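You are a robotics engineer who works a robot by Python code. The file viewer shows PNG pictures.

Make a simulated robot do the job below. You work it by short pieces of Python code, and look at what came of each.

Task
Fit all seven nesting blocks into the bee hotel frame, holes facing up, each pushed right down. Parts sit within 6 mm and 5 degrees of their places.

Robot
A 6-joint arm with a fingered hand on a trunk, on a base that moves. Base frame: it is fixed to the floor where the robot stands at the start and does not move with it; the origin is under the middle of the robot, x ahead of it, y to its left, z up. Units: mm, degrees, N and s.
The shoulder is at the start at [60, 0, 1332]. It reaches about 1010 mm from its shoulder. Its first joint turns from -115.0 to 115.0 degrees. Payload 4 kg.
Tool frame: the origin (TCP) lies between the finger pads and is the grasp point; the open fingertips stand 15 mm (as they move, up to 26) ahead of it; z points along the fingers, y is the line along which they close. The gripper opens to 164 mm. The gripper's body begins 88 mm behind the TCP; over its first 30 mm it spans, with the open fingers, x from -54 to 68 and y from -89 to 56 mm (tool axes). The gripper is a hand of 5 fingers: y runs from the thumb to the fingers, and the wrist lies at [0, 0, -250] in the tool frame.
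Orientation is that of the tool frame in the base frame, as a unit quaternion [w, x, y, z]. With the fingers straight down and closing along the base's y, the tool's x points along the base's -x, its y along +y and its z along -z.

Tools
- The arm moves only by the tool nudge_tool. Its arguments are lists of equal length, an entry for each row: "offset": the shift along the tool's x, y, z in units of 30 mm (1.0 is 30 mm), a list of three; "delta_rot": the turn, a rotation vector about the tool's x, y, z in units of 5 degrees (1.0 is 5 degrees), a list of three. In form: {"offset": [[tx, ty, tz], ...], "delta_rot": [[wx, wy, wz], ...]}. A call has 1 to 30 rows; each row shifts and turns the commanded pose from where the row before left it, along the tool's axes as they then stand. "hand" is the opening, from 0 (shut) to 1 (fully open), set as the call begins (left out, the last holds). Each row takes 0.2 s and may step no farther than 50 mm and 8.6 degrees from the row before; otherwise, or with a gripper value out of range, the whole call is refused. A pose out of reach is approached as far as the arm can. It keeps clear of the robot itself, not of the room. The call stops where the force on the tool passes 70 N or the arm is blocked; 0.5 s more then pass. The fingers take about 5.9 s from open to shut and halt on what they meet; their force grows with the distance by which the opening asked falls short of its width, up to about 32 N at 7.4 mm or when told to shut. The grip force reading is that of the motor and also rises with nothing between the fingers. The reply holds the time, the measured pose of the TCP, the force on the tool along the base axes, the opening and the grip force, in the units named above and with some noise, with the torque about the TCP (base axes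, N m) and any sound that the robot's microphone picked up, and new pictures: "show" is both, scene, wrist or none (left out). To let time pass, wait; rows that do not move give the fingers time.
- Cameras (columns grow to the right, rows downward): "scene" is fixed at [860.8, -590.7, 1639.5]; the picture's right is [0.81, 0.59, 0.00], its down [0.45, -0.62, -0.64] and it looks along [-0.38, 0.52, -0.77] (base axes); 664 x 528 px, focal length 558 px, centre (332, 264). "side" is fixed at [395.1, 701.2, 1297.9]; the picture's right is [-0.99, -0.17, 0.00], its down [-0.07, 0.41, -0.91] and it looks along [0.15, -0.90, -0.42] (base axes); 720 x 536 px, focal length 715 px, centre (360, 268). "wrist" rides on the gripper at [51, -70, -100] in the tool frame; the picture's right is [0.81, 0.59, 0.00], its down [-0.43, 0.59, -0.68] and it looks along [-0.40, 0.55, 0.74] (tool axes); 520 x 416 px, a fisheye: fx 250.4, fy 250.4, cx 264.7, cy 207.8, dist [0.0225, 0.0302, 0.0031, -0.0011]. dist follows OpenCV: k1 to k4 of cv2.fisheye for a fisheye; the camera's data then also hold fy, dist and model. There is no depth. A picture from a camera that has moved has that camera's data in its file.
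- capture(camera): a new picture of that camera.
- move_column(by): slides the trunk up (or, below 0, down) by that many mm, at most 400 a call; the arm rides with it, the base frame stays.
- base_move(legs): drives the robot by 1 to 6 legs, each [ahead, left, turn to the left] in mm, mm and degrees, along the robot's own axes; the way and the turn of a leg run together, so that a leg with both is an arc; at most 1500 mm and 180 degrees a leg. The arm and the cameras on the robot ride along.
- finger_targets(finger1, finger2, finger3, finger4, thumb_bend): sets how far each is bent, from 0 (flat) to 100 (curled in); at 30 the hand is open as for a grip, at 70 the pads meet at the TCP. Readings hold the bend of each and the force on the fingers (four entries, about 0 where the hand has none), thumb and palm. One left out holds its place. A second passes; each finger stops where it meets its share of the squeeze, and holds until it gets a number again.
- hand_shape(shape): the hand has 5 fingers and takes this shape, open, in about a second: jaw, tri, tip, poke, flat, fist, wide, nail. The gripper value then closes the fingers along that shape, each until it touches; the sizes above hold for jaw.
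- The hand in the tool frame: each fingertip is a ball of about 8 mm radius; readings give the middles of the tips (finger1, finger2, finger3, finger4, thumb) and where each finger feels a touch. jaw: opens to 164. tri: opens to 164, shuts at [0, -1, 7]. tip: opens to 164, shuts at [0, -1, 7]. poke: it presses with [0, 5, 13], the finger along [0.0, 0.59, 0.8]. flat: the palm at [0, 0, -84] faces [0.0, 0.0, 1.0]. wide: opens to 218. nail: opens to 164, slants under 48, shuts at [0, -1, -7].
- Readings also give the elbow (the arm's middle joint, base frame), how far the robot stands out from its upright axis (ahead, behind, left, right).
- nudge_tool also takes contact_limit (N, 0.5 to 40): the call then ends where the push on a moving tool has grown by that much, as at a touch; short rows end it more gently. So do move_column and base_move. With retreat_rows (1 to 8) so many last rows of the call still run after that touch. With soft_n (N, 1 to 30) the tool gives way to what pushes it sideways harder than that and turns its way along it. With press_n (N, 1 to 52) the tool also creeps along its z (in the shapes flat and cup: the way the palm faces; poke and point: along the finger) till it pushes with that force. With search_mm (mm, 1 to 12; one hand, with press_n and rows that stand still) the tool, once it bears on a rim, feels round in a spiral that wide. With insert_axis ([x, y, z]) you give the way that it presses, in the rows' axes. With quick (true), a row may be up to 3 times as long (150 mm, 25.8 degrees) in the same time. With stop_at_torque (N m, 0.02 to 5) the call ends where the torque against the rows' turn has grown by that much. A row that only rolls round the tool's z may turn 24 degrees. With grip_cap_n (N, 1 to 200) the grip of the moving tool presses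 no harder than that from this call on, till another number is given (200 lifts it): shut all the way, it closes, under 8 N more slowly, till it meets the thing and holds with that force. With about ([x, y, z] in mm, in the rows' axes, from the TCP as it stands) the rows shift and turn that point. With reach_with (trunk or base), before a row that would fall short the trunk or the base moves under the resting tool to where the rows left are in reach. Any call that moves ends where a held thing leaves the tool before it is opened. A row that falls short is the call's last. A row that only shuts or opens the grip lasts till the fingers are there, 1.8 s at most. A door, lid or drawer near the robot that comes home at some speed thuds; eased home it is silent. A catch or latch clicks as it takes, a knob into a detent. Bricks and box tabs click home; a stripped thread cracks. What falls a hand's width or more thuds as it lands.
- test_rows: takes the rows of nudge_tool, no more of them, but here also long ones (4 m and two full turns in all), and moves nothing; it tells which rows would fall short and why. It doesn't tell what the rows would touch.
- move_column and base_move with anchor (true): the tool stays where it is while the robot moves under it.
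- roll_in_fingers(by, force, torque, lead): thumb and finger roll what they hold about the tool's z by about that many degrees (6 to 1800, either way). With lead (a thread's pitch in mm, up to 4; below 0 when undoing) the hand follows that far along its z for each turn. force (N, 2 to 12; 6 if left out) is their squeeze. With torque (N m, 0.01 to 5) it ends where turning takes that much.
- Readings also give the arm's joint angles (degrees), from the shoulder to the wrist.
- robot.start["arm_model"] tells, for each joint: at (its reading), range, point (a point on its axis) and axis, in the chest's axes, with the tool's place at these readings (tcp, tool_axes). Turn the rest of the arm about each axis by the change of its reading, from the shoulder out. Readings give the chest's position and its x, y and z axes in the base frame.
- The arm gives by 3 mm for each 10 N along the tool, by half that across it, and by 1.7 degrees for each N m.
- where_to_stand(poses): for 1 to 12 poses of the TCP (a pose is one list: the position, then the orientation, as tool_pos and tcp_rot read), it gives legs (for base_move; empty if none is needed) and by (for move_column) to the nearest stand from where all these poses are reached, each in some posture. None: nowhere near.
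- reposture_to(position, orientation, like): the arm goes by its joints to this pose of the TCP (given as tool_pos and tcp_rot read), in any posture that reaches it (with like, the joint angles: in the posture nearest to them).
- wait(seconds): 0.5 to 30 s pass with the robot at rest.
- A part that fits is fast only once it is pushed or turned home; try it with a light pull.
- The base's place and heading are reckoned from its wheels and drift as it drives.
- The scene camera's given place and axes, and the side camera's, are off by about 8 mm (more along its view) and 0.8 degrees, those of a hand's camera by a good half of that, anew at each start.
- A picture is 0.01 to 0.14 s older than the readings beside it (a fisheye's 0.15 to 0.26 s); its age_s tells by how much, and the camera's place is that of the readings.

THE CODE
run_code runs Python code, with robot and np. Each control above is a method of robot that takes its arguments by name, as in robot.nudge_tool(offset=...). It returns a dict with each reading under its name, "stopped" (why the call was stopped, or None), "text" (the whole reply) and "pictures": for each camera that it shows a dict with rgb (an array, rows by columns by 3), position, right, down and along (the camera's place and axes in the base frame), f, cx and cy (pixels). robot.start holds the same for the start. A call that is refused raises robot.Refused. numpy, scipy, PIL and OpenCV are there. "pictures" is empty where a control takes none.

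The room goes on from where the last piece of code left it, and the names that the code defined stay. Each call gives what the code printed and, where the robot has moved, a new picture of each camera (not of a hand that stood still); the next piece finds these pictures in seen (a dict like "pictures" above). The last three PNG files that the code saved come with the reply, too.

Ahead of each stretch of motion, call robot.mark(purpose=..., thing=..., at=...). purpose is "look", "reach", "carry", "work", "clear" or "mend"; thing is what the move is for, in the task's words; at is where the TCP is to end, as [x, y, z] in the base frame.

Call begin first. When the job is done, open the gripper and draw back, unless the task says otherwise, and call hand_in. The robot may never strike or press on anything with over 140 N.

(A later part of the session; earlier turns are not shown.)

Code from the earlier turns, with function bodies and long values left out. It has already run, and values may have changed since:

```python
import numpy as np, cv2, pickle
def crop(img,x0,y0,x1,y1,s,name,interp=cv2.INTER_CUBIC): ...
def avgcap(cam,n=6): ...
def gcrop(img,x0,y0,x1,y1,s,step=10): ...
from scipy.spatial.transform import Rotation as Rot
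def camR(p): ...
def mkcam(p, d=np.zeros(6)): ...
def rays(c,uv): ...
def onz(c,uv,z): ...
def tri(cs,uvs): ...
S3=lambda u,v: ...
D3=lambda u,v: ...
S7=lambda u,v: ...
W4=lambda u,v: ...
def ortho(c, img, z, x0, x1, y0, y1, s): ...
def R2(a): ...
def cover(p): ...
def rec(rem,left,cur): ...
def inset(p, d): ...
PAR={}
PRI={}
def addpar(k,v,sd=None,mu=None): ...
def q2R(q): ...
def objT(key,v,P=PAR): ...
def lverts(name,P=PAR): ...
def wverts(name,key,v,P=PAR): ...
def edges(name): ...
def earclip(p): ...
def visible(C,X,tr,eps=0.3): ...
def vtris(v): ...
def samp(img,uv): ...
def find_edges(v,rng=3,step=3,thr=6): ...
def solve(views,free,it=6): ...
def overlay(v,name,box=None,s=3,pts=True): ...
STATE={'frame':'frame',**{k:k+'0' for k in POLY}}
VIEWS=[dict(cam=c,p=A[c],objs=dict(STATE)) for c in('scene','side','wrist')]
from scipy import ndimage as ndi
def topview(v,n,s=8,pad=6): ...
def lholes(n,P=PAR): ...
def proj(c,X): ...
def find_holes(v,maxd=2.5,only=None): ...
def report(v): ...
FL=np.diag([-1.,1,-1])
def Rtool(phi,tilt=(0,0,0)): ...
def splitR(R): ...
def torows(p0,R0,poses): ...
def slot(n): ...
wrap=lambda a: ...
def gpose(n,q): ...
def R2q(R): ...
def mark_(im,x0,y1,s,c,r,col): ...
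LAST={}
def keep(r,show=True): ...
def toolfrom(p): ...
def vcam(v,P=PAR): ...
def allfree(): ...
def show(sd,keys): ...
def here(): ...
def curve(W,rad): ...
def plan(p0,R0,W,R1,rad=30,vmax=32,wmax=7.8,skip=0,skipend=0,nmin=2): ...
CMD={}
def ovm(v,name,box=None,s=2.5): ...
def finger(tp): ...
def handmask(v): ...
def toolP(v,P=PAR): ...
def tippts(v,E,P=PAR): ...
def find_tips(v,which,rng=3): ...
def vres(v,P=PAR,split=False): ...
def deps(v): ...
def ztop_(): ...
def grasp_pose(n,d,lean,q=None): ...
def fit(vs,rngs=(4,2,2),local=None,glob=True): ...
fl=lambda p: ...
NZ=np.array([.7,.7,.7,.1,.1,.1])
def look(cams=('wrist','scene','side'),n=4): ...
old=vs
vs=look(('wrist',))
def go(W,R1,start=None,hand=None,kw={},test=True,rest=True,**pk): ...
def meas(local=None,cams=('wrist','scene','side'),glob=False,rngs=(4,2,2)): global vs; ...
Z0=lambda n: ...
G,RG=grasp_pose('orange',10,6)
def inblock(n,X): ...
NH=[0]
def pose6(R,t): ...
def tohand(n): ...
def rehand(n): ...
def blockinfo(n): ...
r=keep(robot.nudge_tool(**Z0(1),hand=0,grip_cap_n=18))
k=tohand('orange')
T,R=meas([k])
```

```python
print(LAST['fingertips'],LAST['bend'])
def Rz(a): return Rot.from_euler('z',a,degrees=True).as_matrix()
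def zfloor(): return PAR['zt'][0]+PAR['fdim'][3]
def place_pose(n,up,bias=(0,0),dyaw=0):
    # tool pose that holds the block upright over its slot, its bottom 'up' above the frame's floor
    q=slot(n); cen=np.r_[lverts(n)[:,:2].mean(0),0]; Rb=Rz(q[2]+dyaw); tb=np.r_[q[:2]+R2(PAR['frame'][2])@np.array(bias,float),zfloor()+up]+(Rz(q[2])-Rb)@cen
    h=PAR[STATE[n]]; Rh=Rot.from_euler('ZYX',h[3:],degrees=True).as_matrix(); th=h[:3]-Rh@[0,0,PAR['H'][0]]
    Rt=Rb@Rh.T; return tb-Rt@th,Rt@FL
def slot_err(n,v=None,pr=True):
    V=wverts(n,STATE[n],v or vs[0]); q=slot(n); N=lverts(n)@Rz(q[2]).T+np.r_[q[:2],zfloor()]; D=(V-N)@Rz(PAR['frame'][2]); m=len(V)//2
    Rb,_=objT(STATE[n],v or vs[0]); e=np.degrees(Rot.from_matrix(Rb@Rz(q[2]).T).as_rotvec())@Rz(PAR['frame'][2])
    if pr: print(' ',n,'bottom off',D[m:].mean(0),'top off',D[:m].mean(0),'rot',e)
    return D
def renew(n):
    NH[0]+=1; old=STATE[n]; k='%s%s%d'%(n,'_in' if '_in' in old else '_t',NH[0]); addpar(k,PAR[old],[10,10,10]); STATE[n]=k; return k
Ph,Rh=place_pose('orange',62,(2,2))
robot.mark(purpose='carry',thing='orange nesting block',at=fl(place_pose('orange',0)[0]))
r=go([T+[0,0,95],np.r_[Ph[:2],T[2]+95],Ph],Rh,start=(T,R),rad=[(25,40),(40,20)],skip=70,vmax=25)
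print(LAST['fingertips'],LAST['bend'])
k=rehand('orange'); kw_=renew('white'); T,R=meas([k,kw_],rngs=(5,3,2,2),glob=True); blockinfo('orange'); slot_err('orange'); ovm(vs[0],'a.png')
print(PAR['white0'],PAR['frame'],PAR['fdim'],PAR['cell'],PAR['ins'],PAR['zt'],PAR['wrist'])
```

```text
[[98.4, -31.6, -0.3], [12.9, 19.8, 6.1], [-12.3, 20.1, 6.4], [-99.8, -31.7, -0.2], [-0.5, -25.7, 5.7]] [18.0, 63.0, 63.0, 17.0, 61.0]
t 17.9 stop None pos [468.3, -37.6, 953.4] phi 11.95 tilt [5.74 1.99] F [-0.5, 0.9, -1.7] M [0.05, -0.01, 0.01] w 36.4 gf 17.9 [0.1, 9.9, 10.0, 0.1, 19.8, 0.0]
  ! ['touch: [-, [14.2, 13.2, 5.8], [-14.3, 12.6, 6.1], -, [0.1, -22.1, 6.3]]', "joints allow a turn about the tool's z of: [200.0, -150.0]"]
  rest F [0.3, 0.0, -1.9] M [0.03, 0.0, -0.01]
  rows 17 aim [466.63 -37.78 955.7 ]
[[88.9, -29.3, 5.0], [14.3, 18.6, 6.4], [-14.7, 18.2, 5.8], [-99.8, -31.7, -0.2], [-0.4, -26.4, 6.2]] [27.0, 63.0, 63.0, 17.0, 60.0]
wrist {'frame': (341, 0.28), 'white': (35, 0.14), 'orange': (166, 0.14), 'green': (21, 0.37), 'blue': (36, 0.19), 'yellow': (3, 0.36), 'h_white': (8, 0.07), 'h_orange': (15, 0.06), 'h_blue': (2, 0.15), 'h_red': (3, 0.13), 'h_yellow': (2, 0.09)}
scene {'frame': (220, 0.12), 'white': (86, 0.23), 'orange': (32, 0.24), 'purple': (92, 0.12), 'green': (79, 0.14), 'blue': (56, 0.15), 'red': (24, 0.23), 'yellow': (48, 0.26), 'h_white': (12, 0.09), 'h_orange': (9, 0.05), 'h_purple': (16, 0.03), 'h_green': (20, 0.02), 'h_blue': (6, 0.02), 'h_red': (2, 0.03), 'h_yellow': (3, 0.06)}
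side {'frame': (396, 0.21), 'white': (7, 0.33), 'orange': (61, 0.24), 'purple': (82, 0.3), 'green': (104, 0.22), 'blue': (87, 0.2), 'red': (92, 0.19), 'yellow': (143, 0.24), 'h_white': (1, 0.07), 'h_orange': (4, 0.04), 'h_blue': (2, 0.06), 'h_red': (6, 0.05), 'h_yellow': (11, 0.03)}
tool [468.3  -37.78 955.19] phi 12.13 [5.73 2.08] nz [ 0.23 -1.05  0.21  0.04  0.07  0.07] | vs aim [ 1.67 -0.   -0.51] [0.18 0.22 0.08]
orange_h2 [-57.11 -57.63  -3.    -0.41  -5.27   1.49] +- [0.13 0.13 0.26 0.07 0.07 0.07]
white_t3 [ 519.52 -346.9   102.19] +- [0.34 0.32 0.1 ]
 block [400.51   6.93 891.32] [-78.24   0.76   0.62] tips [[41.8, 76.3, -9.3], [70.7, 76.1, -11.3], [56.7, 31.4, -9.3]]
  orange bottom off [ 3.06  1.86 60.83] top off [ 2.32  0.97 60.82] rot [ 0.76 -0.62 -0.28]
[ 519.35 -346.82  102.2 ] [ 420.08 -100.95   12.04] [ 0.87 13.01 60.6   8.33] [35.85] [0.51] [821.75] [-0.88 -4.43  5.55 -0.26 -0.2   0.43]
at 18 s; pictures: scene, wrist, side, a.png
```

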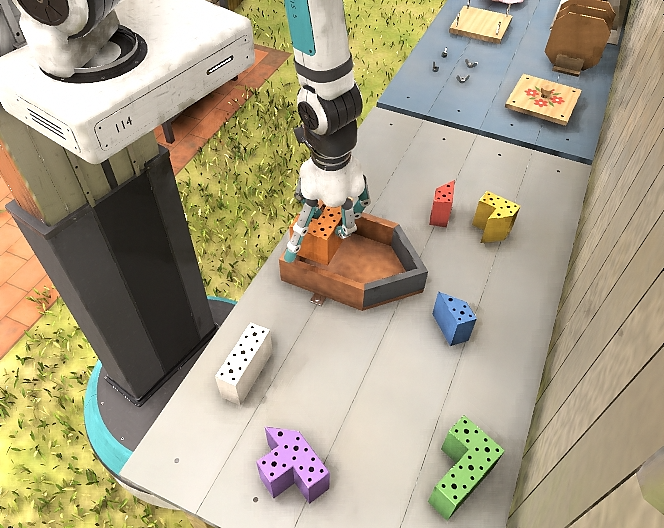

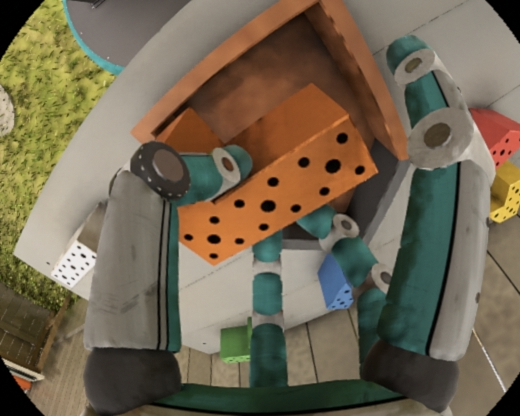

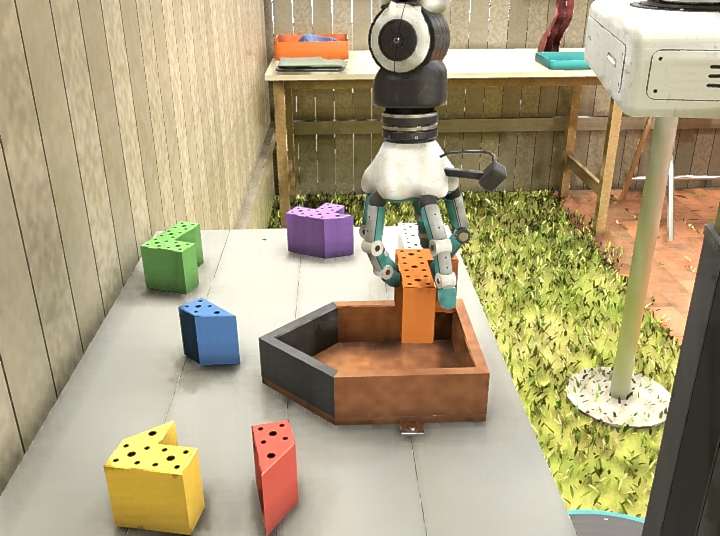

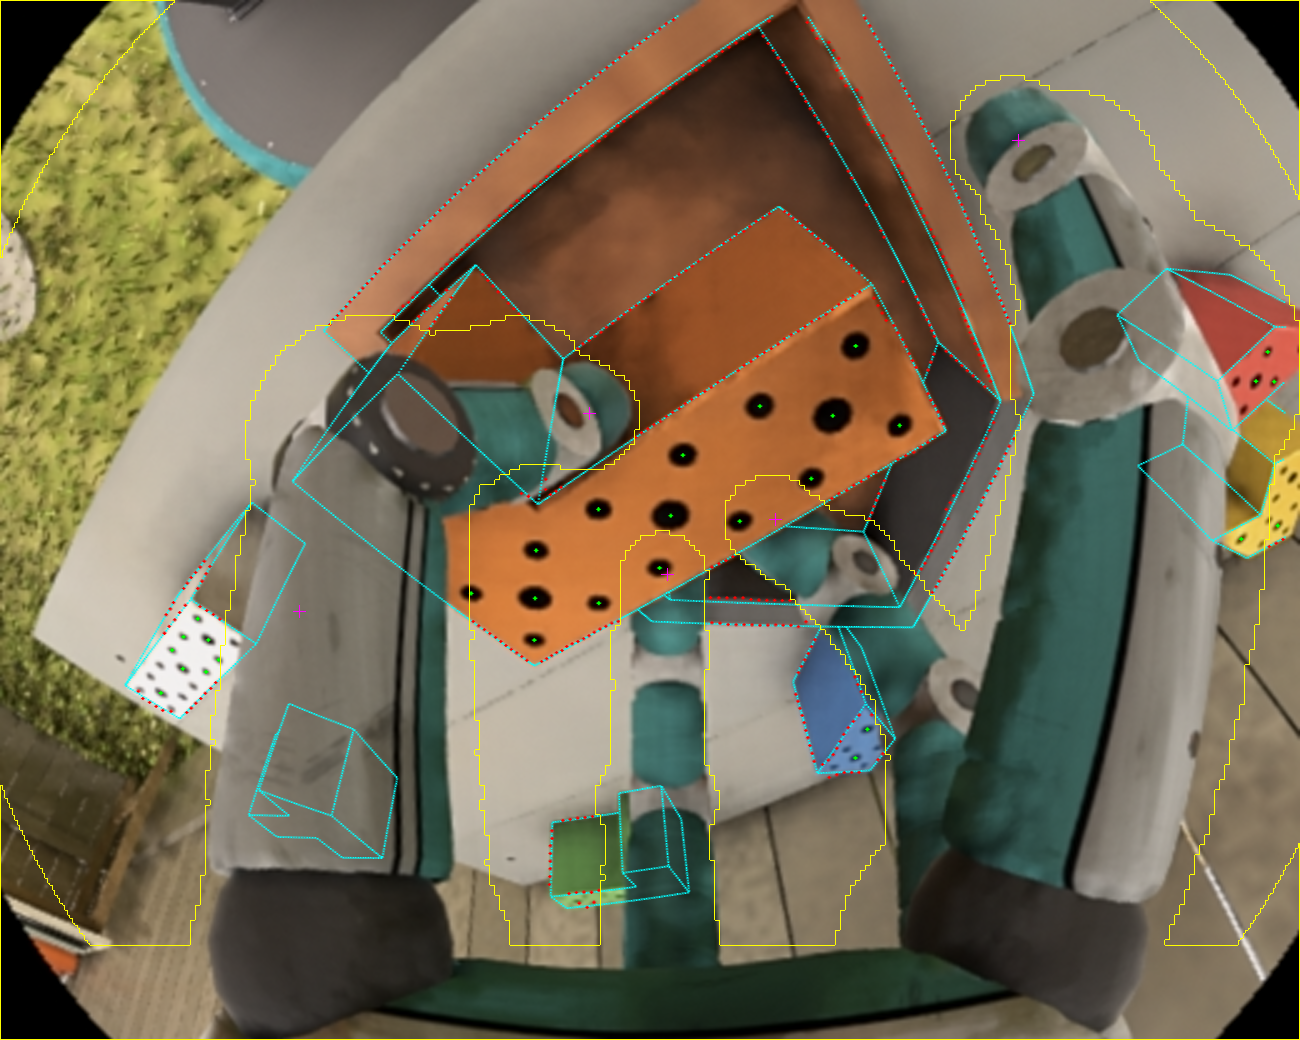

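```python
def lower(n,stages,lim=4,vmax=6,dyaw=0,glob=False,rest=False):
    global T,R
    W=[place_pose(n,u,b,dyaw)[0] for u,b in stages]; R1=place_pose(n,0,(0,0),dyaw)[1]
    r=go(W,R1,start=toolP(vs[0]),vmax=vmax,rad=2,skipend=np.linalg.norm(W[-1]-W[0]),kw=dict(contact_limit=lim),rest=rest)
    k=rehand(n); T,R=meas([k],glob=glob); return slot_err(n)
_plan=plan
def plan(p0,R0,W,R1,rad=30,vmax=32,wmax=7.8,skip=0,skipend=0,nmin=2):
    f,L=curve([p0]+list(W),rad); f0,t0=splitR(R0); f1,t1=splitR(R1)
    un=lambda ph,p:(lambda az:az+wrap(ph-az))(np.degrees(np.arctan2(p[1]+199,p[0]-169)))
    f0,f1=un(f0,p0),un(f1,W[-1]); s0=min(skip/L,.9); s1=max(1-skipend/L,s0+.05)
    ss=np.linspace(0,1,400); us=np.clip((ss-s0)/(s1-s0),0,1)
    cost=np.r_[0,np.cumsum(np.maximum(np.diff(ss)*L/vmax,np.diff(us)*np.hypot(f1-f0,np.linalg.norm(t1-t0))/wmax))]
    n=nmin
    while True:
        w=np.minimum(1,np.minimum(np.arange(n)+1,n-np.arange(n))/3.)
        if w.sum()>=cost[-1]: break
        n+=1
    S=np.interp(np.cumsum(w)/w.sum()*cost[-1],cost,ss); U=np.interp(S,ss,us)
    return [(f(s),Rtool(f0+(f1-f0)*u,t0+(t1-t0)*u)) for s,u in zip(S,U)]
D=lower('orange',[(52,(1.8,1.5)),(14,(.5,.2))],rest=True,glob=True); ovm(vs[0],'a.png')
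print(PAR['frame'],PAR['fdim'],PAR['cell'],PAR['ins'],PAR['zt'],PAR['wrist'])
```

```text
t 21.4 stop None pos [466.9, -36.4, 908.2] phi 12.11 tilt [4.99 2.16] F [-0.1, 0.2, -1.3] M [0.07, 0.0, -0.01] w 36.1 gf 17.8 [0.0, 10.1, 10.6, 0.0, 20.6, 0.1]
  ! ['touch: [-, [15.0, 12.7, 6.2], [-14.2, 12.5, 5.9], -, [0.1, -22.2, 5.8]]', "joints allow a turn about the tool's z of: [220.0, -130.0]"]
  rest F [0.2, 0.2, -1.5] M [0.02, -0.05, 0.01]
  rows 10 aim [466.61 -38.86 908.09]
wrist {'frame': (243, 0.2), 'white': (58, 0.14), 'orange': (150, 0.13), 'green': (14, 0.27), 'blue': (32, 0.28), 'red': (2, 0.4), 'yellow': (4, 0.24), 'h_white': (5, 0.05), 'h_orange': (15, 0.05)}
scene {'frame': (206, 0.12), 'white': (86, 0.24), 'orange': (18, 0.25), 'purple': (92, 0.13), 'green': (77, 0.13), 'blue': (56, 0.13), 'red': (24, 0.24), 'yellow': (48, 0.17), 'h_white': (13, 0.09), 'h_orange': (8, 0.07), 'h_purple': (16, 0.03), 'h_green': (20, 0.02), 'h_blue': (6, 0.03), 'h_red': (2, 0.03), 'h_yellow': (3, 0.06)}
side {'frame': (367, 0.19), 'white': (7, 0.11), 'orange': (43, 0.24), 'purple': (82, 0.25), 'green': (104, 0.24), 'blue': (87, 0.24), 'red': (92, 0.13), 'yellow': (143, 0.25), 'h_orange': (9, 0.06), 'h_blue': (2, 0.06), 'h_red': (6, 0.04), 'h_yellow': (11, 0.03)}
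tool [466.81 -38.07 909.03] phi 12.23 [5.01 2.26] nz [-0.29  0.87  2.05  0.02  0.01  0.06] | vs aim [0.2  0.79 0.94] [ 0.16 -0.28 -0.16]
orange_h4 [-57.08 -57.7   -2.93  -0.28  -5.56   0.91] +- [0.13 0.13 0.27 0.07 0.07 0.08]
  orange bottom off [ 0.55  1.04 14.89] top off [ 0.86  1.26 14.89] rot [-0.18  0.26 -0.  ]
[ 420.14 -101.11   12.02] [ 0.77 13.12 60.56  8.49] [35.84] [0.51] [821.53] [-0.88 -4.42  5.52 -0.27 -0.18  0.43]
at 22 s; pictures: scene, wrist, side, a.png
```

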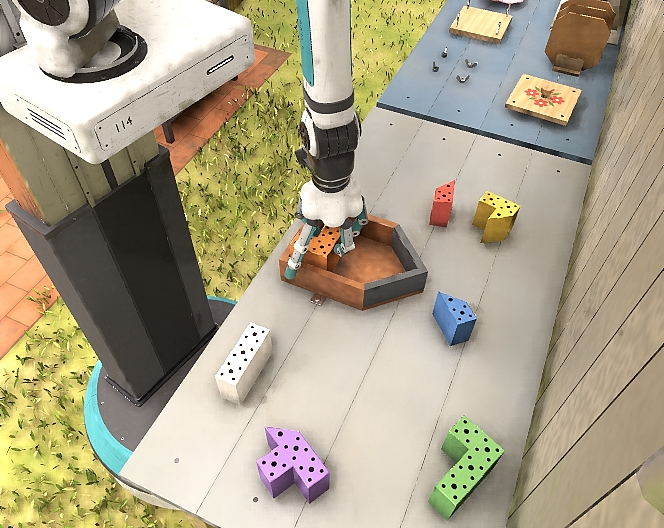

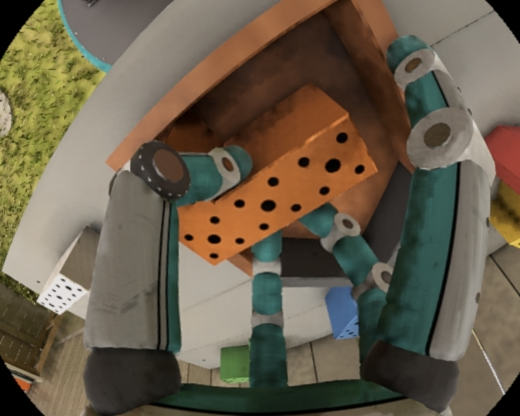

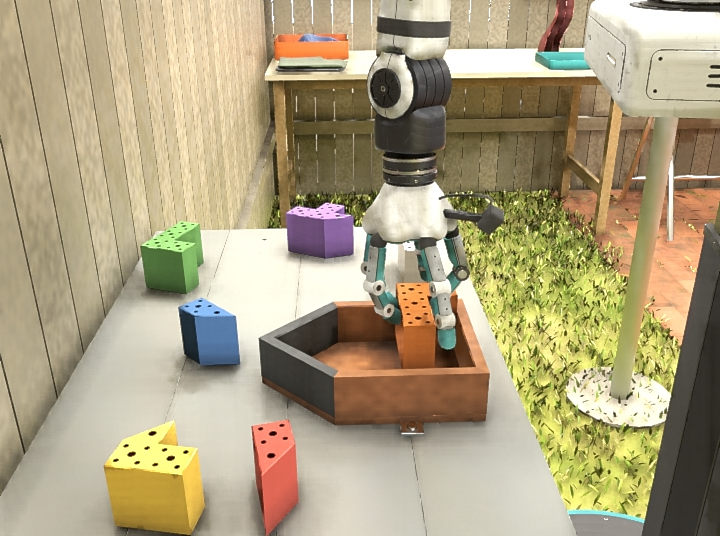

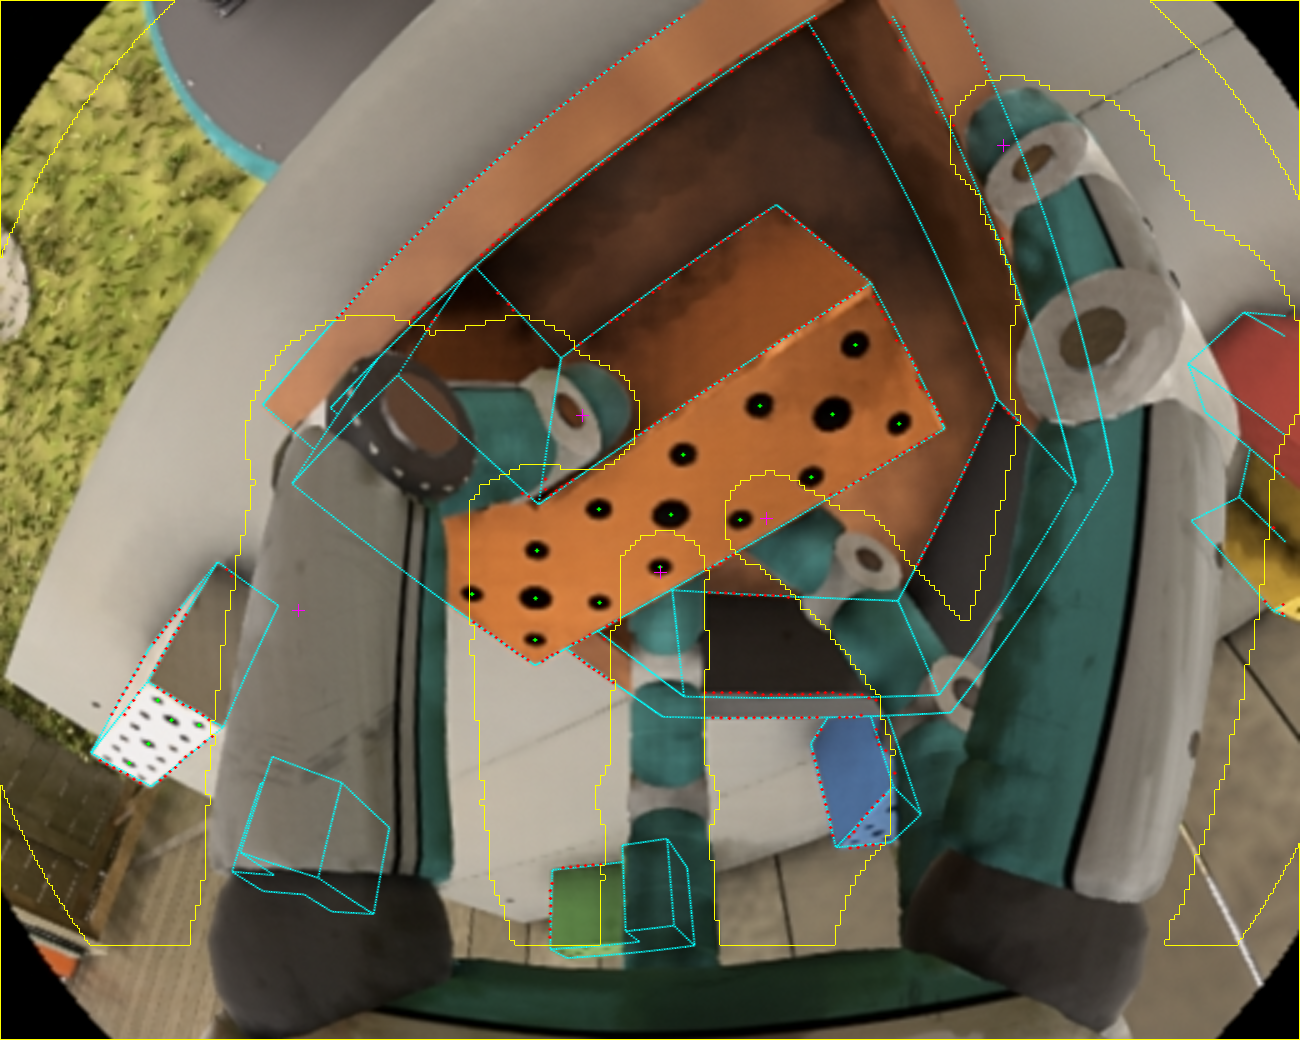

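```python
NZ[:3]=1.0
for k in PRI:
    if k.startswith('nz') and k!='nz0': PRI[k]=(PRI[k][0],NZ.copy())
D=lower('orange',[(4,(0,-.8)),(-3.5,(0,-.8))],lim=9,vmax=3,rest=True); blockinfo('orange')
```

```text
t 24.3 stop stopped in row 9: the force on the tool changed by as much as was asked; the commanded pose now lies on the row's line, as far along as the tool got pos [464.9, -38.6, 896.1] phi 12.11 tilt [4.92 2.07] F [0.2, 0.0, -1.6] M [-0.03, -0.03, 0.01] w 35.6 gf 17.5 [0.0, 10.3, 10.2, 0.1, 20.7, 0.1]
  ! ['touch: [-, [15.5, 13.0, 6.3], [-13.8, 13.0, 5.9], -, [-0.1, -22.0, 5.4]]', "joints allow a turn about the tool's z of: [240.0, -110.0]", "stopped in row 9: the force on the tool changed by as much as was asked; the commanded pose now lies on the row's line, as far along as the tool got"]
  rest F [-0.3, 0.4, -0.7] M [0.0, -0.08, 0.0]
  rows 9 aim [466.41 -40.24 890.75]
wrist {'frame': (225, 0.25), 'white': (66, 0.14), 'orange': (119, 0.18), 'green': (12, 0.25), 'blue': (23, 0.13), 'red': (2, 0.77), 'yellow': (7, 0.36), 'h_white': (3, 0.09), 'h_orange': (15, 0.05)}
scene {'frame': (210, 0.13), 'white': (86, 0.25), 'orange': (13, 0.25), 'purple': (92, 0.13), 'green': (77, 0.13), 'blue': (56, 0.13), 'red': (24, 0.25), 'yellow': (48, 0.19), 'h_white': (12, 0.08), 'h_orange': (8, 0.08), 'h_purple': (16, 0.03), 'h_green': (20, 0.02), 'h_blue': (6, 0.03), 'h_red': (2, 0.03), 'h_yellow': (3, 0.06)}
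side {'frame': (359, 0.13), 'white': (3, 0.12), 'orange': (39, 0.24), 'purple': (82, 0.25), 'green': (104, 0.25), 'blue': (87, 0.25), 'red': (92, 0.13), 'yellow': (143, 0.25), 'h_orange': (11, 0.1), 'h_blue': (2, 0.06), 'h_red': (6, 0.04), 'h_yellow': (11, 0.03)}
tool [465.65 -40.42 895.81] phi 12.25 [5.01 2.18] nz [ 0.31 -0.25  0.44  0.02 -0.08  0.17] | vs aim [-0.76 -0.18  5.06] [-0.24  0.14  0.01]
orange_h5 [-57.02 -57.55  -2.63  -0.29  -5.35   0.84] +- [0.05 0.06 0.12 0.05 0.06 0.1 ]
  orange bottom off [-0.93 -0.89  1.67] top off [-0.62 -0.89  1.67] rot [ 0.    0.26 -0.  ]
 block [397.03   2.99 831.86] [-77.99   0.    -0.26] tips [[40.4, 76.6, -8.0], [70.7, 76.0, -10.9], [55.7, 32.1, -9.5]]
at 25 s; pictures: scene, wrist, side
```

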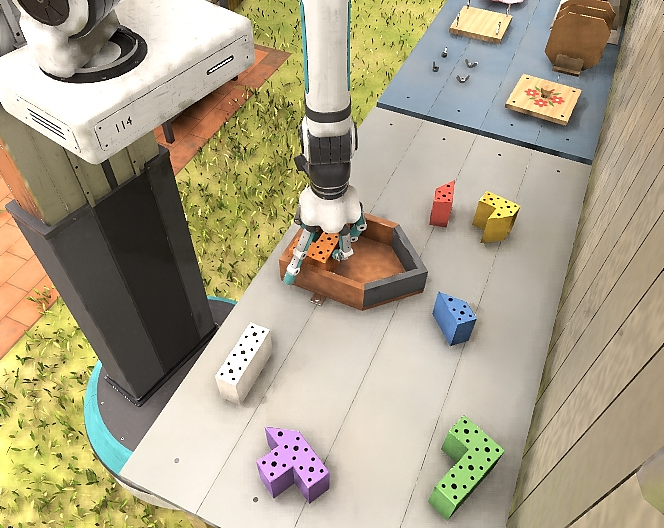

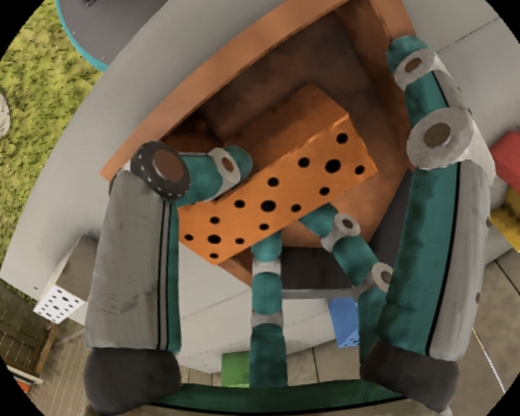

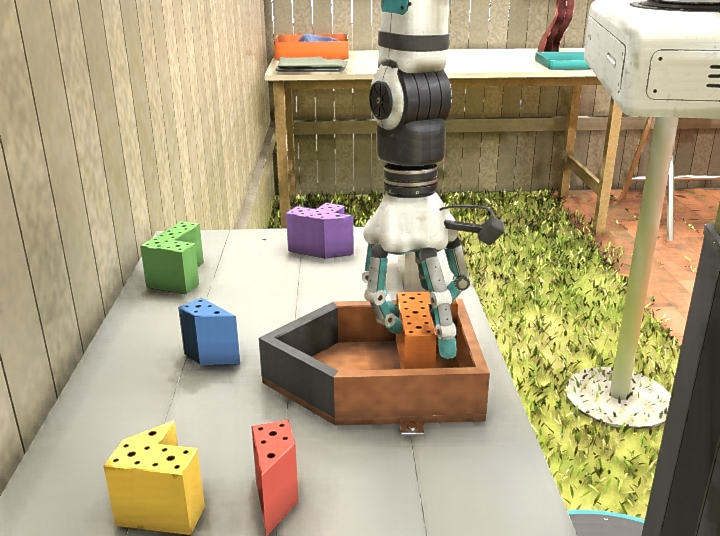

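```python
ex=np.r_[R2(PAR['frame'][2])[:,0],0]; ey=np.r_[R2(PAR['frame'][2])[:,1],0]; ez=np.array([0,0,1.])
def rel(ds,R=None,**k):
    R=toolP(vs[0])[1] if R is None else R
    r=keep(robot.nudge_tool(offset=[(R.T@np.array(d,float)/30).tolist() for d in ds],delta_rot=[[0,0,0]]*len(ds),**k)); return r
robot.mark(purpose='work',thing='orange nesting block',at=fl(T+1.2*ex-ez))
r=rel([.6*ex,.6*ex,0*ex,-1.2*ez,-1.2*ez,0*ex,0*ex],contact_limit=20); print(r.get('mean force'))
k=rehand('orange'); T,R=meas([k]); slot_err('orange'); blockinfo('orange')
```

```text
t 26.3 stop None pos [464.6, -38.9, 895.6] phi 12.11 tilt [5.08 2.09] F [-0.9, 1.2, 4.0] M [0.0, -0.04, 0.01] w 35.9 gf 17.8 [0.0, 11.3, 10.5, 0.0, 21.8, 0.0]
[-0.41, 0.97, 5.01]
wrist {'frame': (220, 0.25), 'white': (65, 0.13), 'orange': (125, 0.13), 'green': (12, 0.13), 'blue': (23, 0.13), 'red': (1, 0.25), 'yellow': (6, 0.25), 'h_white': (3, 0.04), 'h_orange': (15, 0.04)}
scene {'frame': (206, 0.13), 'white': (86, 0.25), 'orange': (13, 0.49), 'purple': (92, 0.13), 'green': (77, 0.13), 'blue': (56, 0.13), 'red': (24, 0.25), 'yellow': (48, 0.23), 'h_white': (12, 0.08), 'h_orange': (8, 0.04), 'h_purple': (16, 0.03), 'h_green': (20, 0.02), 'h_blue': (6, 0.03), 'h_red': (2, 0.03), 'h_yellow': (3, 0.06)}
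side {'frame': (359, 0.13), 'white': (3, 0.12), 'orange': (38, 0.13), 'purple': (82, 0.25), 'green': (104, 0.25), 'blue': (87, 0.25), 'red': (93, 0.22), 'yellow': (143, 0.25), 'h_orange': (11, 0.07), 'h_blue': (2, 0.06), 'h_red': (6, 0.04), 'h_yellow': (11, 0.03)}
tool [465.47 -40.66 895.33] phi 12.24 [5.03 2.17] nz [ 0.36 -0.25  0.43  0.02 -0.07  0.15] | vs aim [-0.94 -0.42  4.57] [-0.22  0.12 -0.  ]
orange_h6 [-57.07 -57.73  -2.46  -0.24  -5.33   1.11] +- [0.05 0.05 0.12 0.04 0.06 0.1 ]
  orange bottom off [-0.94 -0.98  1.51] top off [-0.99 -1.03  1.51] rot [ 0.04 -0.04  0.04]
 block [397.01   2.86 831.55] [-77.95   0.04   0.04] tips [[41.3, 75.7, -8.8], [70.8, 76.0, -11.4], [56.5, 31.4, -9.0]]
at 26 s; pictures: scene, wrist, side
```

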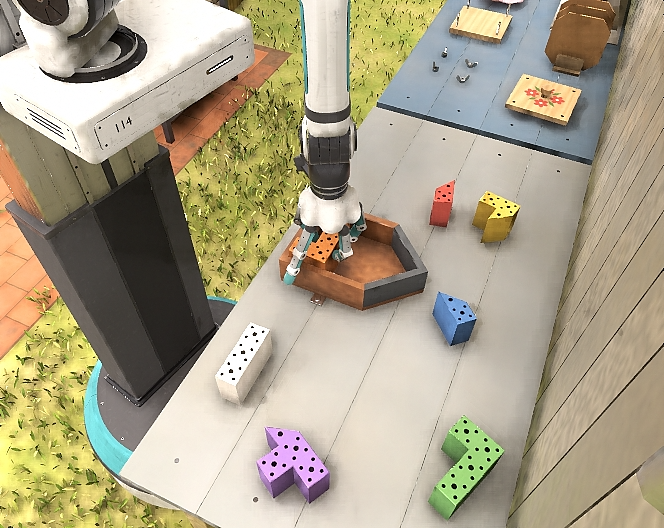

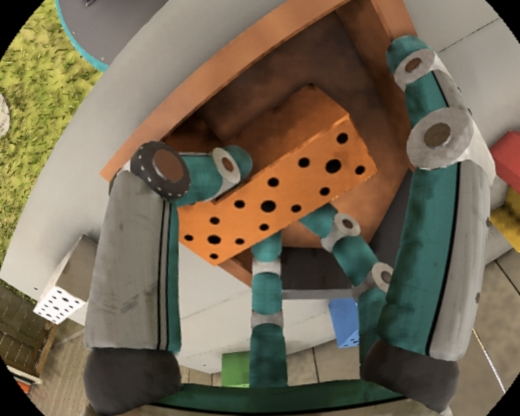

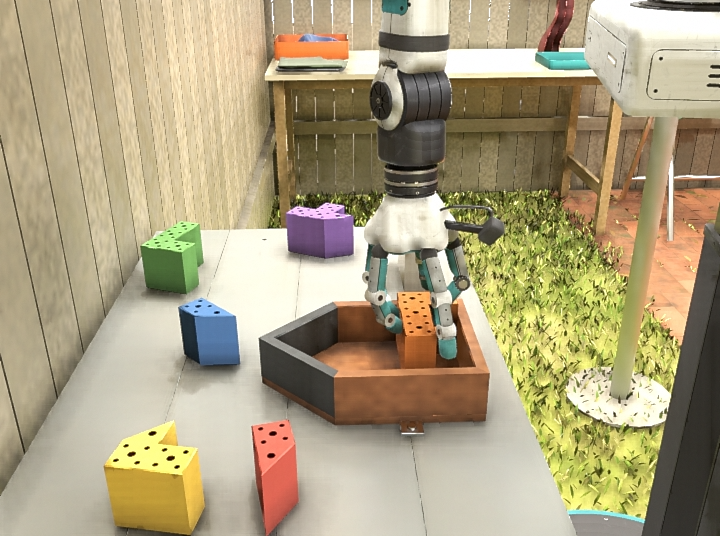

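```python
PAR['fdim'][3]=10; PRI['fdim'][0][3]=10; PRI['fdim'][1][3]=.02
def toframe(n):
    Rb,tb=objT(STATE[n],vs[0]); NH[0]+=1; k='%s_in%d'%(n,NH[0]); addpar(k,[*tb[:2],Rot.from_matrix(Rb).as_euler('ZYX',degrees=True)[0]],[3,3,3]); STATE[n]=k; return k
ko=toframe('orange')
robot.mark(purpose='clear',thing='orange nesting block',at=fl(T+45*ez))
r=keep(robot.nudge_tool(**Z0(1),hand=52/164)); print(r['fingertips'])
assert r['width']>46
G,RG=grasp_pose('blue',9,9)
robot.mark(purpose='reach',thing='blue nesting block',at=fl(G))
r=go([np.r_[T[:2],955],np.r_[G[:2],955],G+28*ez],RG,start=(T-1.5*ez,R),rad=[(30,50),(50,25)],skip=32,skipend=10,vmax=25)
k=renew('blue'); T,R=meas([k,ko],rngs=(6,3,2,2)); print(PAR['blue0']); slot_err('orange'); ovm(vs[0],'a.png')
```

```text
t 28.7 stop None pos [464.7, -38.6, 896.3] phi 12.11 tilt [4.99 2.16] F [0.0, 0.7, -0.4] M [-0.02, 0.01, 0.0] w 53.5 gf 0.0 [0.0, 0.0, 0.1, 0.0, 0.0, 0.0]
[[110.0, -35.7, -9.5], [20.5, 27.3, 5.6], [-19.7, 27.2, 6.4], [-107.5, -35.2, -6.3], [0.1, -34.2, 5.0]]
t 34.2 stop None pos [720.3, -28.1, 912.3] phi -124.65 tilt [-4.97 -7.46] F [0.5, 1.0, -0.9] M [-0.01, -0.01, -0.02] w 53.5 gf 0.1 [0.0, 0.0, 0.1, 0.0, 0.0, 0.0]
  ! ["joints allow a turn about the tool's z of: [10.0, -330.0]"]
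  rest F [0.2, -0.6, -0.5] M [-0.01, -0.01, 0.0]
  rows 22 aim [718.77 -28.95 914.19]
wrist {'frame': (70, 0.13), 'white': (29, 0.12), 'orange': (40, 0.25), 'green': (4, 0.6), 'blue': (79, 0.13), 'red': (58, 0.25), 'yellow': (10, 0.23), 'h_blue': (6, 0.04), 'h_red': (1, 0.12)}
scene {'frame': (277, 0.13), 'white': (86, 0.13), 'orange': (50, 0.13), 'purple': (91, 0.13), 'green': (77, 0.13), 'blue': (38, 0.13), 'red': (3, 0.38), 'yellow': (3, 0.0), 'h_white': (12, 0.08), 'h_orange': (19, 0.03), 'h_purple': (16, 0.03), 'h_green': (20, 0.03), 'h_blue': (4, 0.02), 'h_red': (2, 0.03)}
side {'frame': (384, 0.25), 'white': (49, 0.25), 'orange': (88, 0.23), 'purple': (82, 0.25), 'green': (33, 0.25), 'blue': (68, 0.25), 'red': (92, 0.24), 'yellow': (143, 0.25), 'h_orange': (12, 0.05), 'h_blue': (1, 0.07), 'h_red': (6, 0.04), 'h_yellow': (11, 0.03)}
tool [719.59 -29.53 913.62] phi -124.63 [-4.92 -7.58] nz [ 0.25 -1.57  0.32 -0.11 -0.14 -0.01] | vs aim [ 0.82 -0.58 -0.58] [ 0.19 -0.17 -0.14]
blue_t8 [670.47 -14.53 -34.42] +- [0.06 0.13 0.1 ]
orange_in7 [397.57   3.24 -78.23] +- [0.06 0.09 0.06]
[670.6  -14.59 -34.47]
  orange bottom off [-0.6  -0.91  0.  ] top off [-0.6  -0.91  0.  ] rot [ 0.    0.   -0.24]
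at 35 s; pictures: scene, wrist, side, a.png
```

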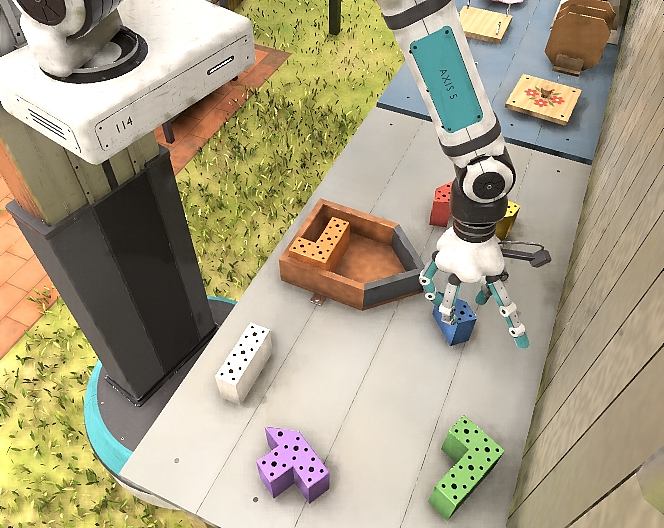

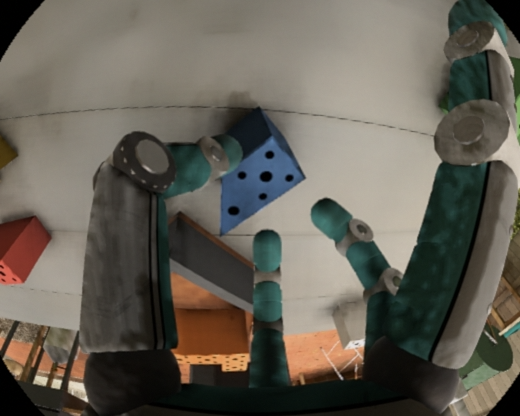

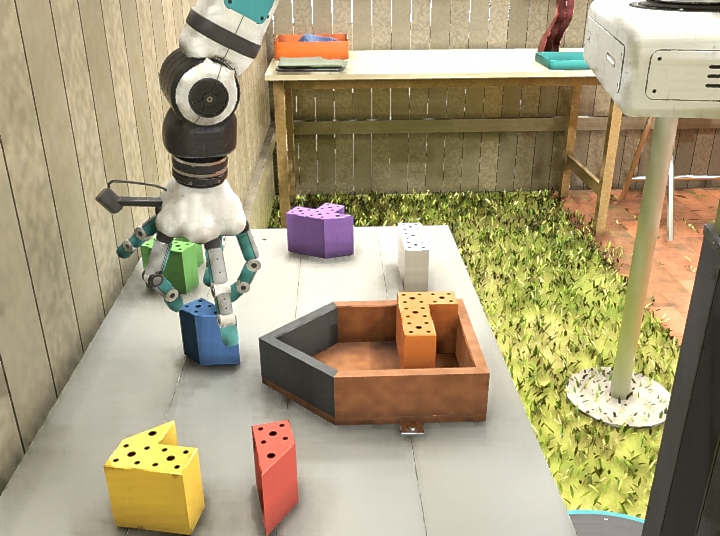

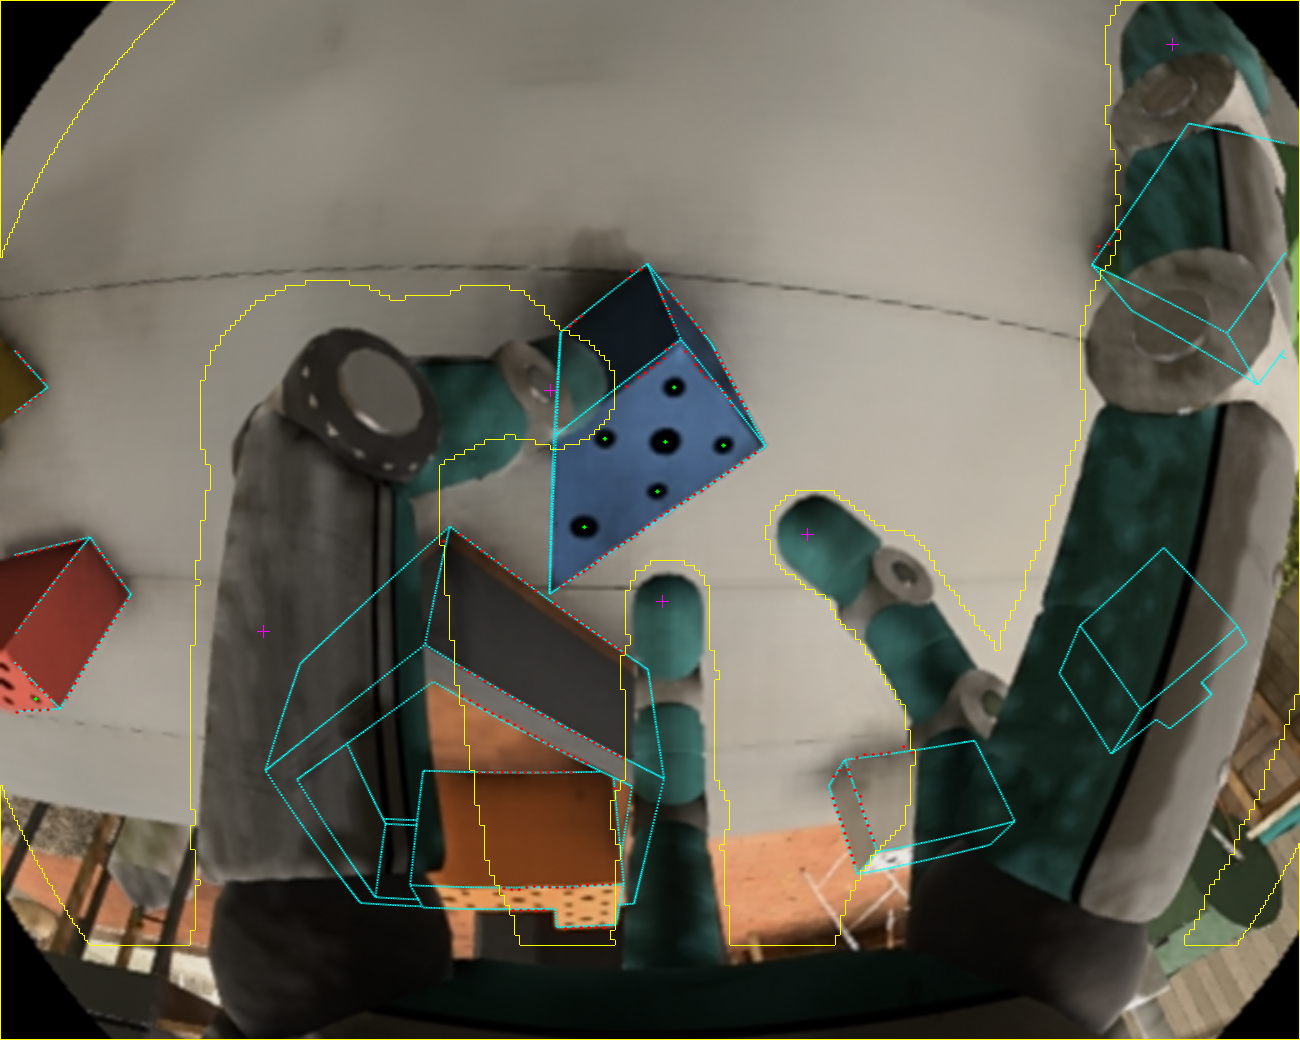

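```python
GR=dict(orange=(57,54+3.1,90),green=(54+3.1,57,0),white=(54,18-3.1,-90),yellow=(23,54+3.1,90),red=(49,18+3.1,90),blue=(49,18-3.1,-90),purple=(85,54+3.1,90))
def unrenew(n,old):
    k=STATE[n]
    for v in VIEWS:
        if v['objs'].get(n)==k: v['objs'][n]=old
    STATE[n]=old
unrenew('blue','blue0'); sd=solve(VIEWS,allfree(),it=4); show(sd,['wrist','frame','zt','cell','fdim'])
_report=report
def report(v):
    r=vres(v,split=True); e=np.concatenate([x for k,x in r.items() if k[:2]!='h_'] or [[0]]); 
    print(' ',v['cam'],'edges',len(e),round(float(np.median(abs(e)))*.5,2),{k[2:]:(len(x)//2,round(float(np.median(abs(x)))*.15,2)) for k,x in r.items() if k[:2]=='h_' and (v['cam']=='wrist' or np.median(abs(x))>.8)})
def descend(n,d,lean):
    global T,R
    G,RG=grasp_pose(n,d,lean)
    r=go([G+[0,0,17],G],RG,start=toolP(vs[0]),vmax=8,rad=3,skipend=17,kw=dict(contact_limit=5),rest=False)
    T,R=meas(); tp=inblock(n,np.array(LAST['fingertips'])@R.T+T); print(tp); return r,tp
def grip(n,cap=16,w=29):
    global T,R
    r=keep(robot.nudge_tool(**Z0(1),hand=w/164,grip_cap_n=cap)); keep(robot.wait(seconds=.5)); print(LAST['fingertips'])
    k=tohand(n); T,R=meas([k],rngs=(5,3,2,2)); blockinfo(n)
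r,tp=descend('blue',9.5,9)
assert not r['stopped'] and np.linalg.norm(T-CMD['p'])<2.2
grip('blue')
```

```text
wrist [-0.96 -4.48  5.47 -0.27 -0.16  0.44] +- [0.13 0.17 0.21 0.05 0.05 0.05]
frame [ 419.9  -100.93   12.02] +- [0.34 0.35 0.06]
zt [821.18] +- [0.42]
cell [35.88] +- [0.04]
fdim [ 0.41 13.44 60.68  9.97] +- [0.03 0.02 0.07 0.02]
t 36.5 stop None pos [719.2, -27.2, 884.6] phi -124.18 tilt [-4.91 -7.37] F [0.1, 0.3, 0.2] M [-0.01, 0.0, -0.02] w 53.5 gf 0.1 [0.1, 0.0, 0.0, 0.0, 0.1, 0.0]
  ! ["joints allow a turn about the tool's z of: [10.0, -330.0]"]
  rows 6 aim [718.44 -29.12 885.53]
  wrist edges 220 0.13 {'blue': (6, 0.05)}
  scene edges 610 0.13 {}
  side edges 902 0.25 {}
tool [718.59 -28.78 885.63] phi -124.17 [-4.94 -7.38] nz [-0.71 -0.04 -0.41 -0.04 -0.02  0.02] | vs aim [0.14 0.33 0.1 ] [0.11 0.07 0.32]
[[157.19  52.28  24.01]
 [ 69.09 -11.98  -5.87]
 [ 29.5  -12.09 -12.87]
 [-58.62  49.93 -13.97]
 [ 48.5   49.41  -8.37]]
t 37.8 stop None pos [719.1, -27.3, 884.5] phi -124.18 tilt [-4.91 -7.37] F [0.3, 0.3, -0.2] M [0.01, 0.0, 0.0] w 37.9 gf 16.6 [0.1, 7.2, 6.4, 0.0, 13.5, 0.0]
t 38.3 stop None pos [719.2, -27.3, 884.6] phi -124.18 tilt [-4.8  -7.41] F [-0.1, -0.6, -0.8] M [0.04, 0.02, 0.01] w 37.8 gf 15.8 [0.0, 7.8, 7.0, 0.1, 14.8, 0.0]
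[[93.9, -29.9, 3.0], [12.6, 19.8, 5.2], [-12.6, 20.3, 5.7], [-97.4, -30.9, 1.7], [-0.1, -25.3, 5.7]]
  wrist edges 227 0.13 {'blue': (6, 0.04)}
  scene edges 609 0.13 {}
  side edges 900 0.25 {'blue': (1, 0.25)}
tool [718.87 -28.79 885.53] phi -124.20 [-4.83 -7.44] nz [-0.41  0.02 -0.51  0.06 -0.1   0.  ] | vs aim [ 0.43  0.33 -0.  ] [ 0.23 -0.    0.3 ]
blue_h9 [ 47.53  14.62  11.52 179.32   8.53  -0.82] +- [0.06 0.12 0.13 0.09 0.07 0.13]
 block [670.31 -14.25 821.62] [-34.86  -0.34  -0.53] tips [[62.0, -4.4, -7.7], [37.2, -5.1, -11.9], [49.0, 40.6, -9.5]]
at 38 s; pictures: scene, wrist, side
```

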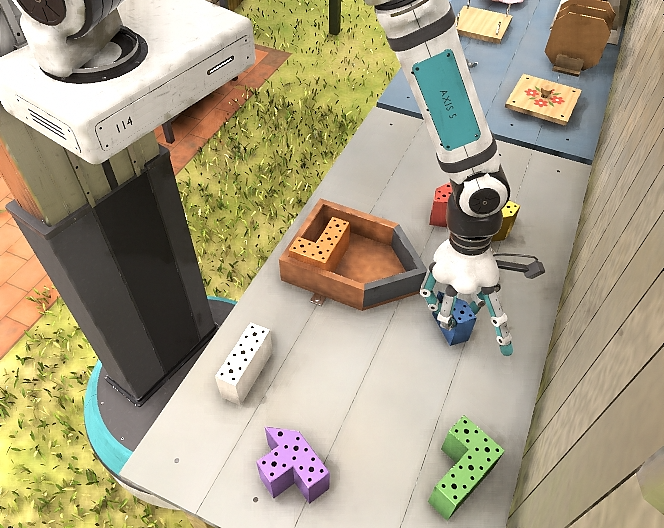

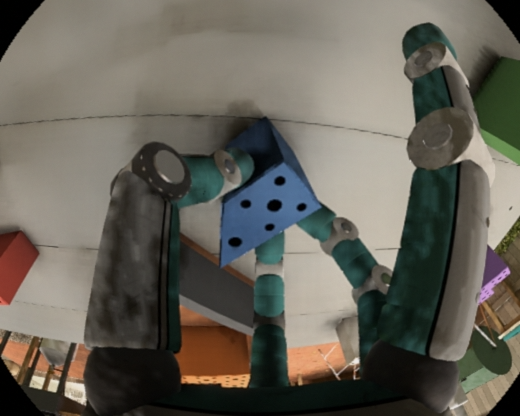

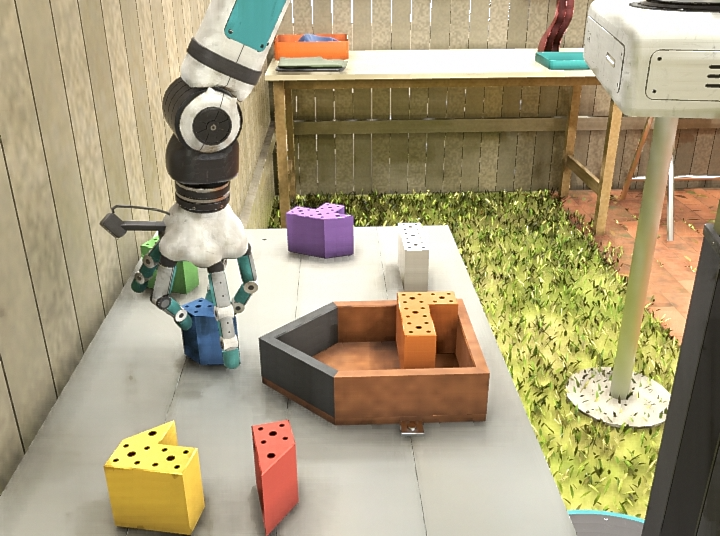

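```python
def wallprof(v,a,b,zs,ss=np.linspace(.2,.8,40)):
    c=vcam(v); X=np.array([[np.r_[a[:2]+s*(b[:2]-a[:2]),z] for s in ss] for z in zs]); return samp(v['p']['rgb'].astype(np.float32),proj(c,X.reshape(-1,3)).reshape(len(zs),len(ss),2)).mean(1)
from scipy.signal import find_peaks
V=wverts('frame','frame',VIEWS[0]); zs=np.arange(-6,70,.1)
def pk(pr,zs):
    g=np.linalg.norm(ndi.gaussian_filter1d(pr,3,axis=0,order=1),axis=1)*10; i,_=find_peaks(g,height=5,prominence=3); return [(round(zs[j],1),int(g[j])) for j in i]
print('side',pk(wallprof(VIEWS[1],V[1],V[2],zs+PAR['zt'][0]),zs))
print('scene',pk(wallprof(VIEWS[0],V[2],V[3],zs+PAR['zt'][0]),zs))
wv=[v for v in VIEWS if v['cam']=='wrist']
print('wrist',pk(wallprof(wv[-3],V[2],V[3],zs+PAR['zt'][0],np.linspace(.05,.4,30)),zs))
for v in(wv[-7],wv[-6],VIEWS[0],VIEWS[1]):
    E=v['E']['frame']; r=vres(v,split=True)['frame']*.5/E[:,7]; c=vcam(v); out=[]
    for a,b in sorted({(int(x),int(y)) for x,y in E[:,:2]}):
        m=(E[:,0]==a)&(E[:,1]==b)
        if m.sum()<5 or b-a==5: continue
        X=V[a]+E[m,2:3]*(V[b]-V[a]); d=V[b]-V[a]; n=np.array([-d[1],d[0],0])/np.linalg.norm(d)
        s=((proj(c,X+n)-proj(c,X))*E[m,5:7]).sum(1); sz=((proj(c,X+ez)-proj(c,X))*E[m,5:7]).sum(1)
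        out.append('%d-%d out %.2f (z/out %.1f)'%(a,b,np.median(-r[m]/s),np.median(sz/s)))
    print(v['cam'],out)
```

```text
side [(np.float64(-0.0), 38), (np.float64(9.2), 16), (np.float64(58.2), 9), (np.float64(60.8), 103), (np.float64(63.0), 13), (np.float64(69.5), 6)]
scene [(np.float64(-0.1), 29), (np.float64(4.6), 9), (np.float64(9.6), 12), (np.float64(56.8), 12), (np.float64(60.8), 54), (np.float64(64.7), 12)]
wrist [(np.float64(-0.0), 18), (np.float64(9.4), 8), (np.float64(60.8), 46)]
wrist ['0-1 out 0.08 (z/out 0.4)', '1-2 out 0.10 (z/out 0.9)', '2-3 out -0.07 (z/out 1.1)', '4-0 out -0.04 (z/out 0.0)', '10-11 out 1.35 (z/out 0.3)', '11-12 out 1.36 (z/out 0.8)', '12-13 out -1.65 (z/out 1.0)', '14-10 out 0.98 (z/out -0.0)', '15-16 out -0.33 (z/out 0.2)', '16-17 out -0.62 (z/out 0.7)']
wrist ['0-1 out 0.35 (z/out 0.5)', '2-3 out 0.50 (z/out 1.5)', '3-4 out 0.27 (z/out 0.9)', '4-0 out 0.00 (z/out 0.0)', '10-11 out 1.67 (z/out 0.4)', '12-13 out -1.23 (z/out 1.4)', '14-10 out -0.07 (z/out -0.1)', '15-16 out -0.14 (z/out 0.3)', '16-17 out -0.31 (z/out 0.8)', '17-18 out -0.76 (z/out 1.0)']
scene ['0-1 out 0.27 (z/out 0.9)', '1-2 out 0.04 (z/out 0.5)', '2-3 out -0.05 (z/out -0.7)', '3-4 out -0.19 (z/out -0.7)', '4-0 out 0.00 (z/out 0.5)', '7-8 out -0.00 (z/out -0.6)', '8-9 out 0.03 (z/out -0.7)', '10-11 out -1.11 (z/out 0.9)', '11-12 out -0.23 (z/out 0.5)', '12-13 out 1.24 (z/out -0.7)', '13-14 out 1.08 (z/out -0.7)', '14-10 out 0.76 (z/out 0.4)', '15-16 out -0.97 (z/out 0.9)', '16-17 out -0.55 (z/out 0.5)', '19-15 out -1.43 (z/out 0.4)']
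side ['0-1 out -0.50 (z/out -1.5)', '1-2 out -0.15 (z/out -1.1)', '2-3 out 0.28 (z/out 1.4)', '3-4 out 0.81 (z/out 1.9)', '4-0 out 0.09 (z/out 0.4)', '5-6 out 0.33 (z/out -1.3)', '6-7 out 0.03 (z/out -0.9)', '10-11 out 0.44 (z/out -1.5)', '11-12 out 1.05 (z/out -1.1)', '12-13 out -1.97 (z/out 1.3)', '13-14 out -2.30 (z/out 1.9)', '14-10 out -0.40 (z/out 0.3)', '17-18 out -1.00 (z/out 1.2)', '19-15 out -0.30 (z/out 0.3)']
at 38 s; pictures: none, as the robot has not moved
```

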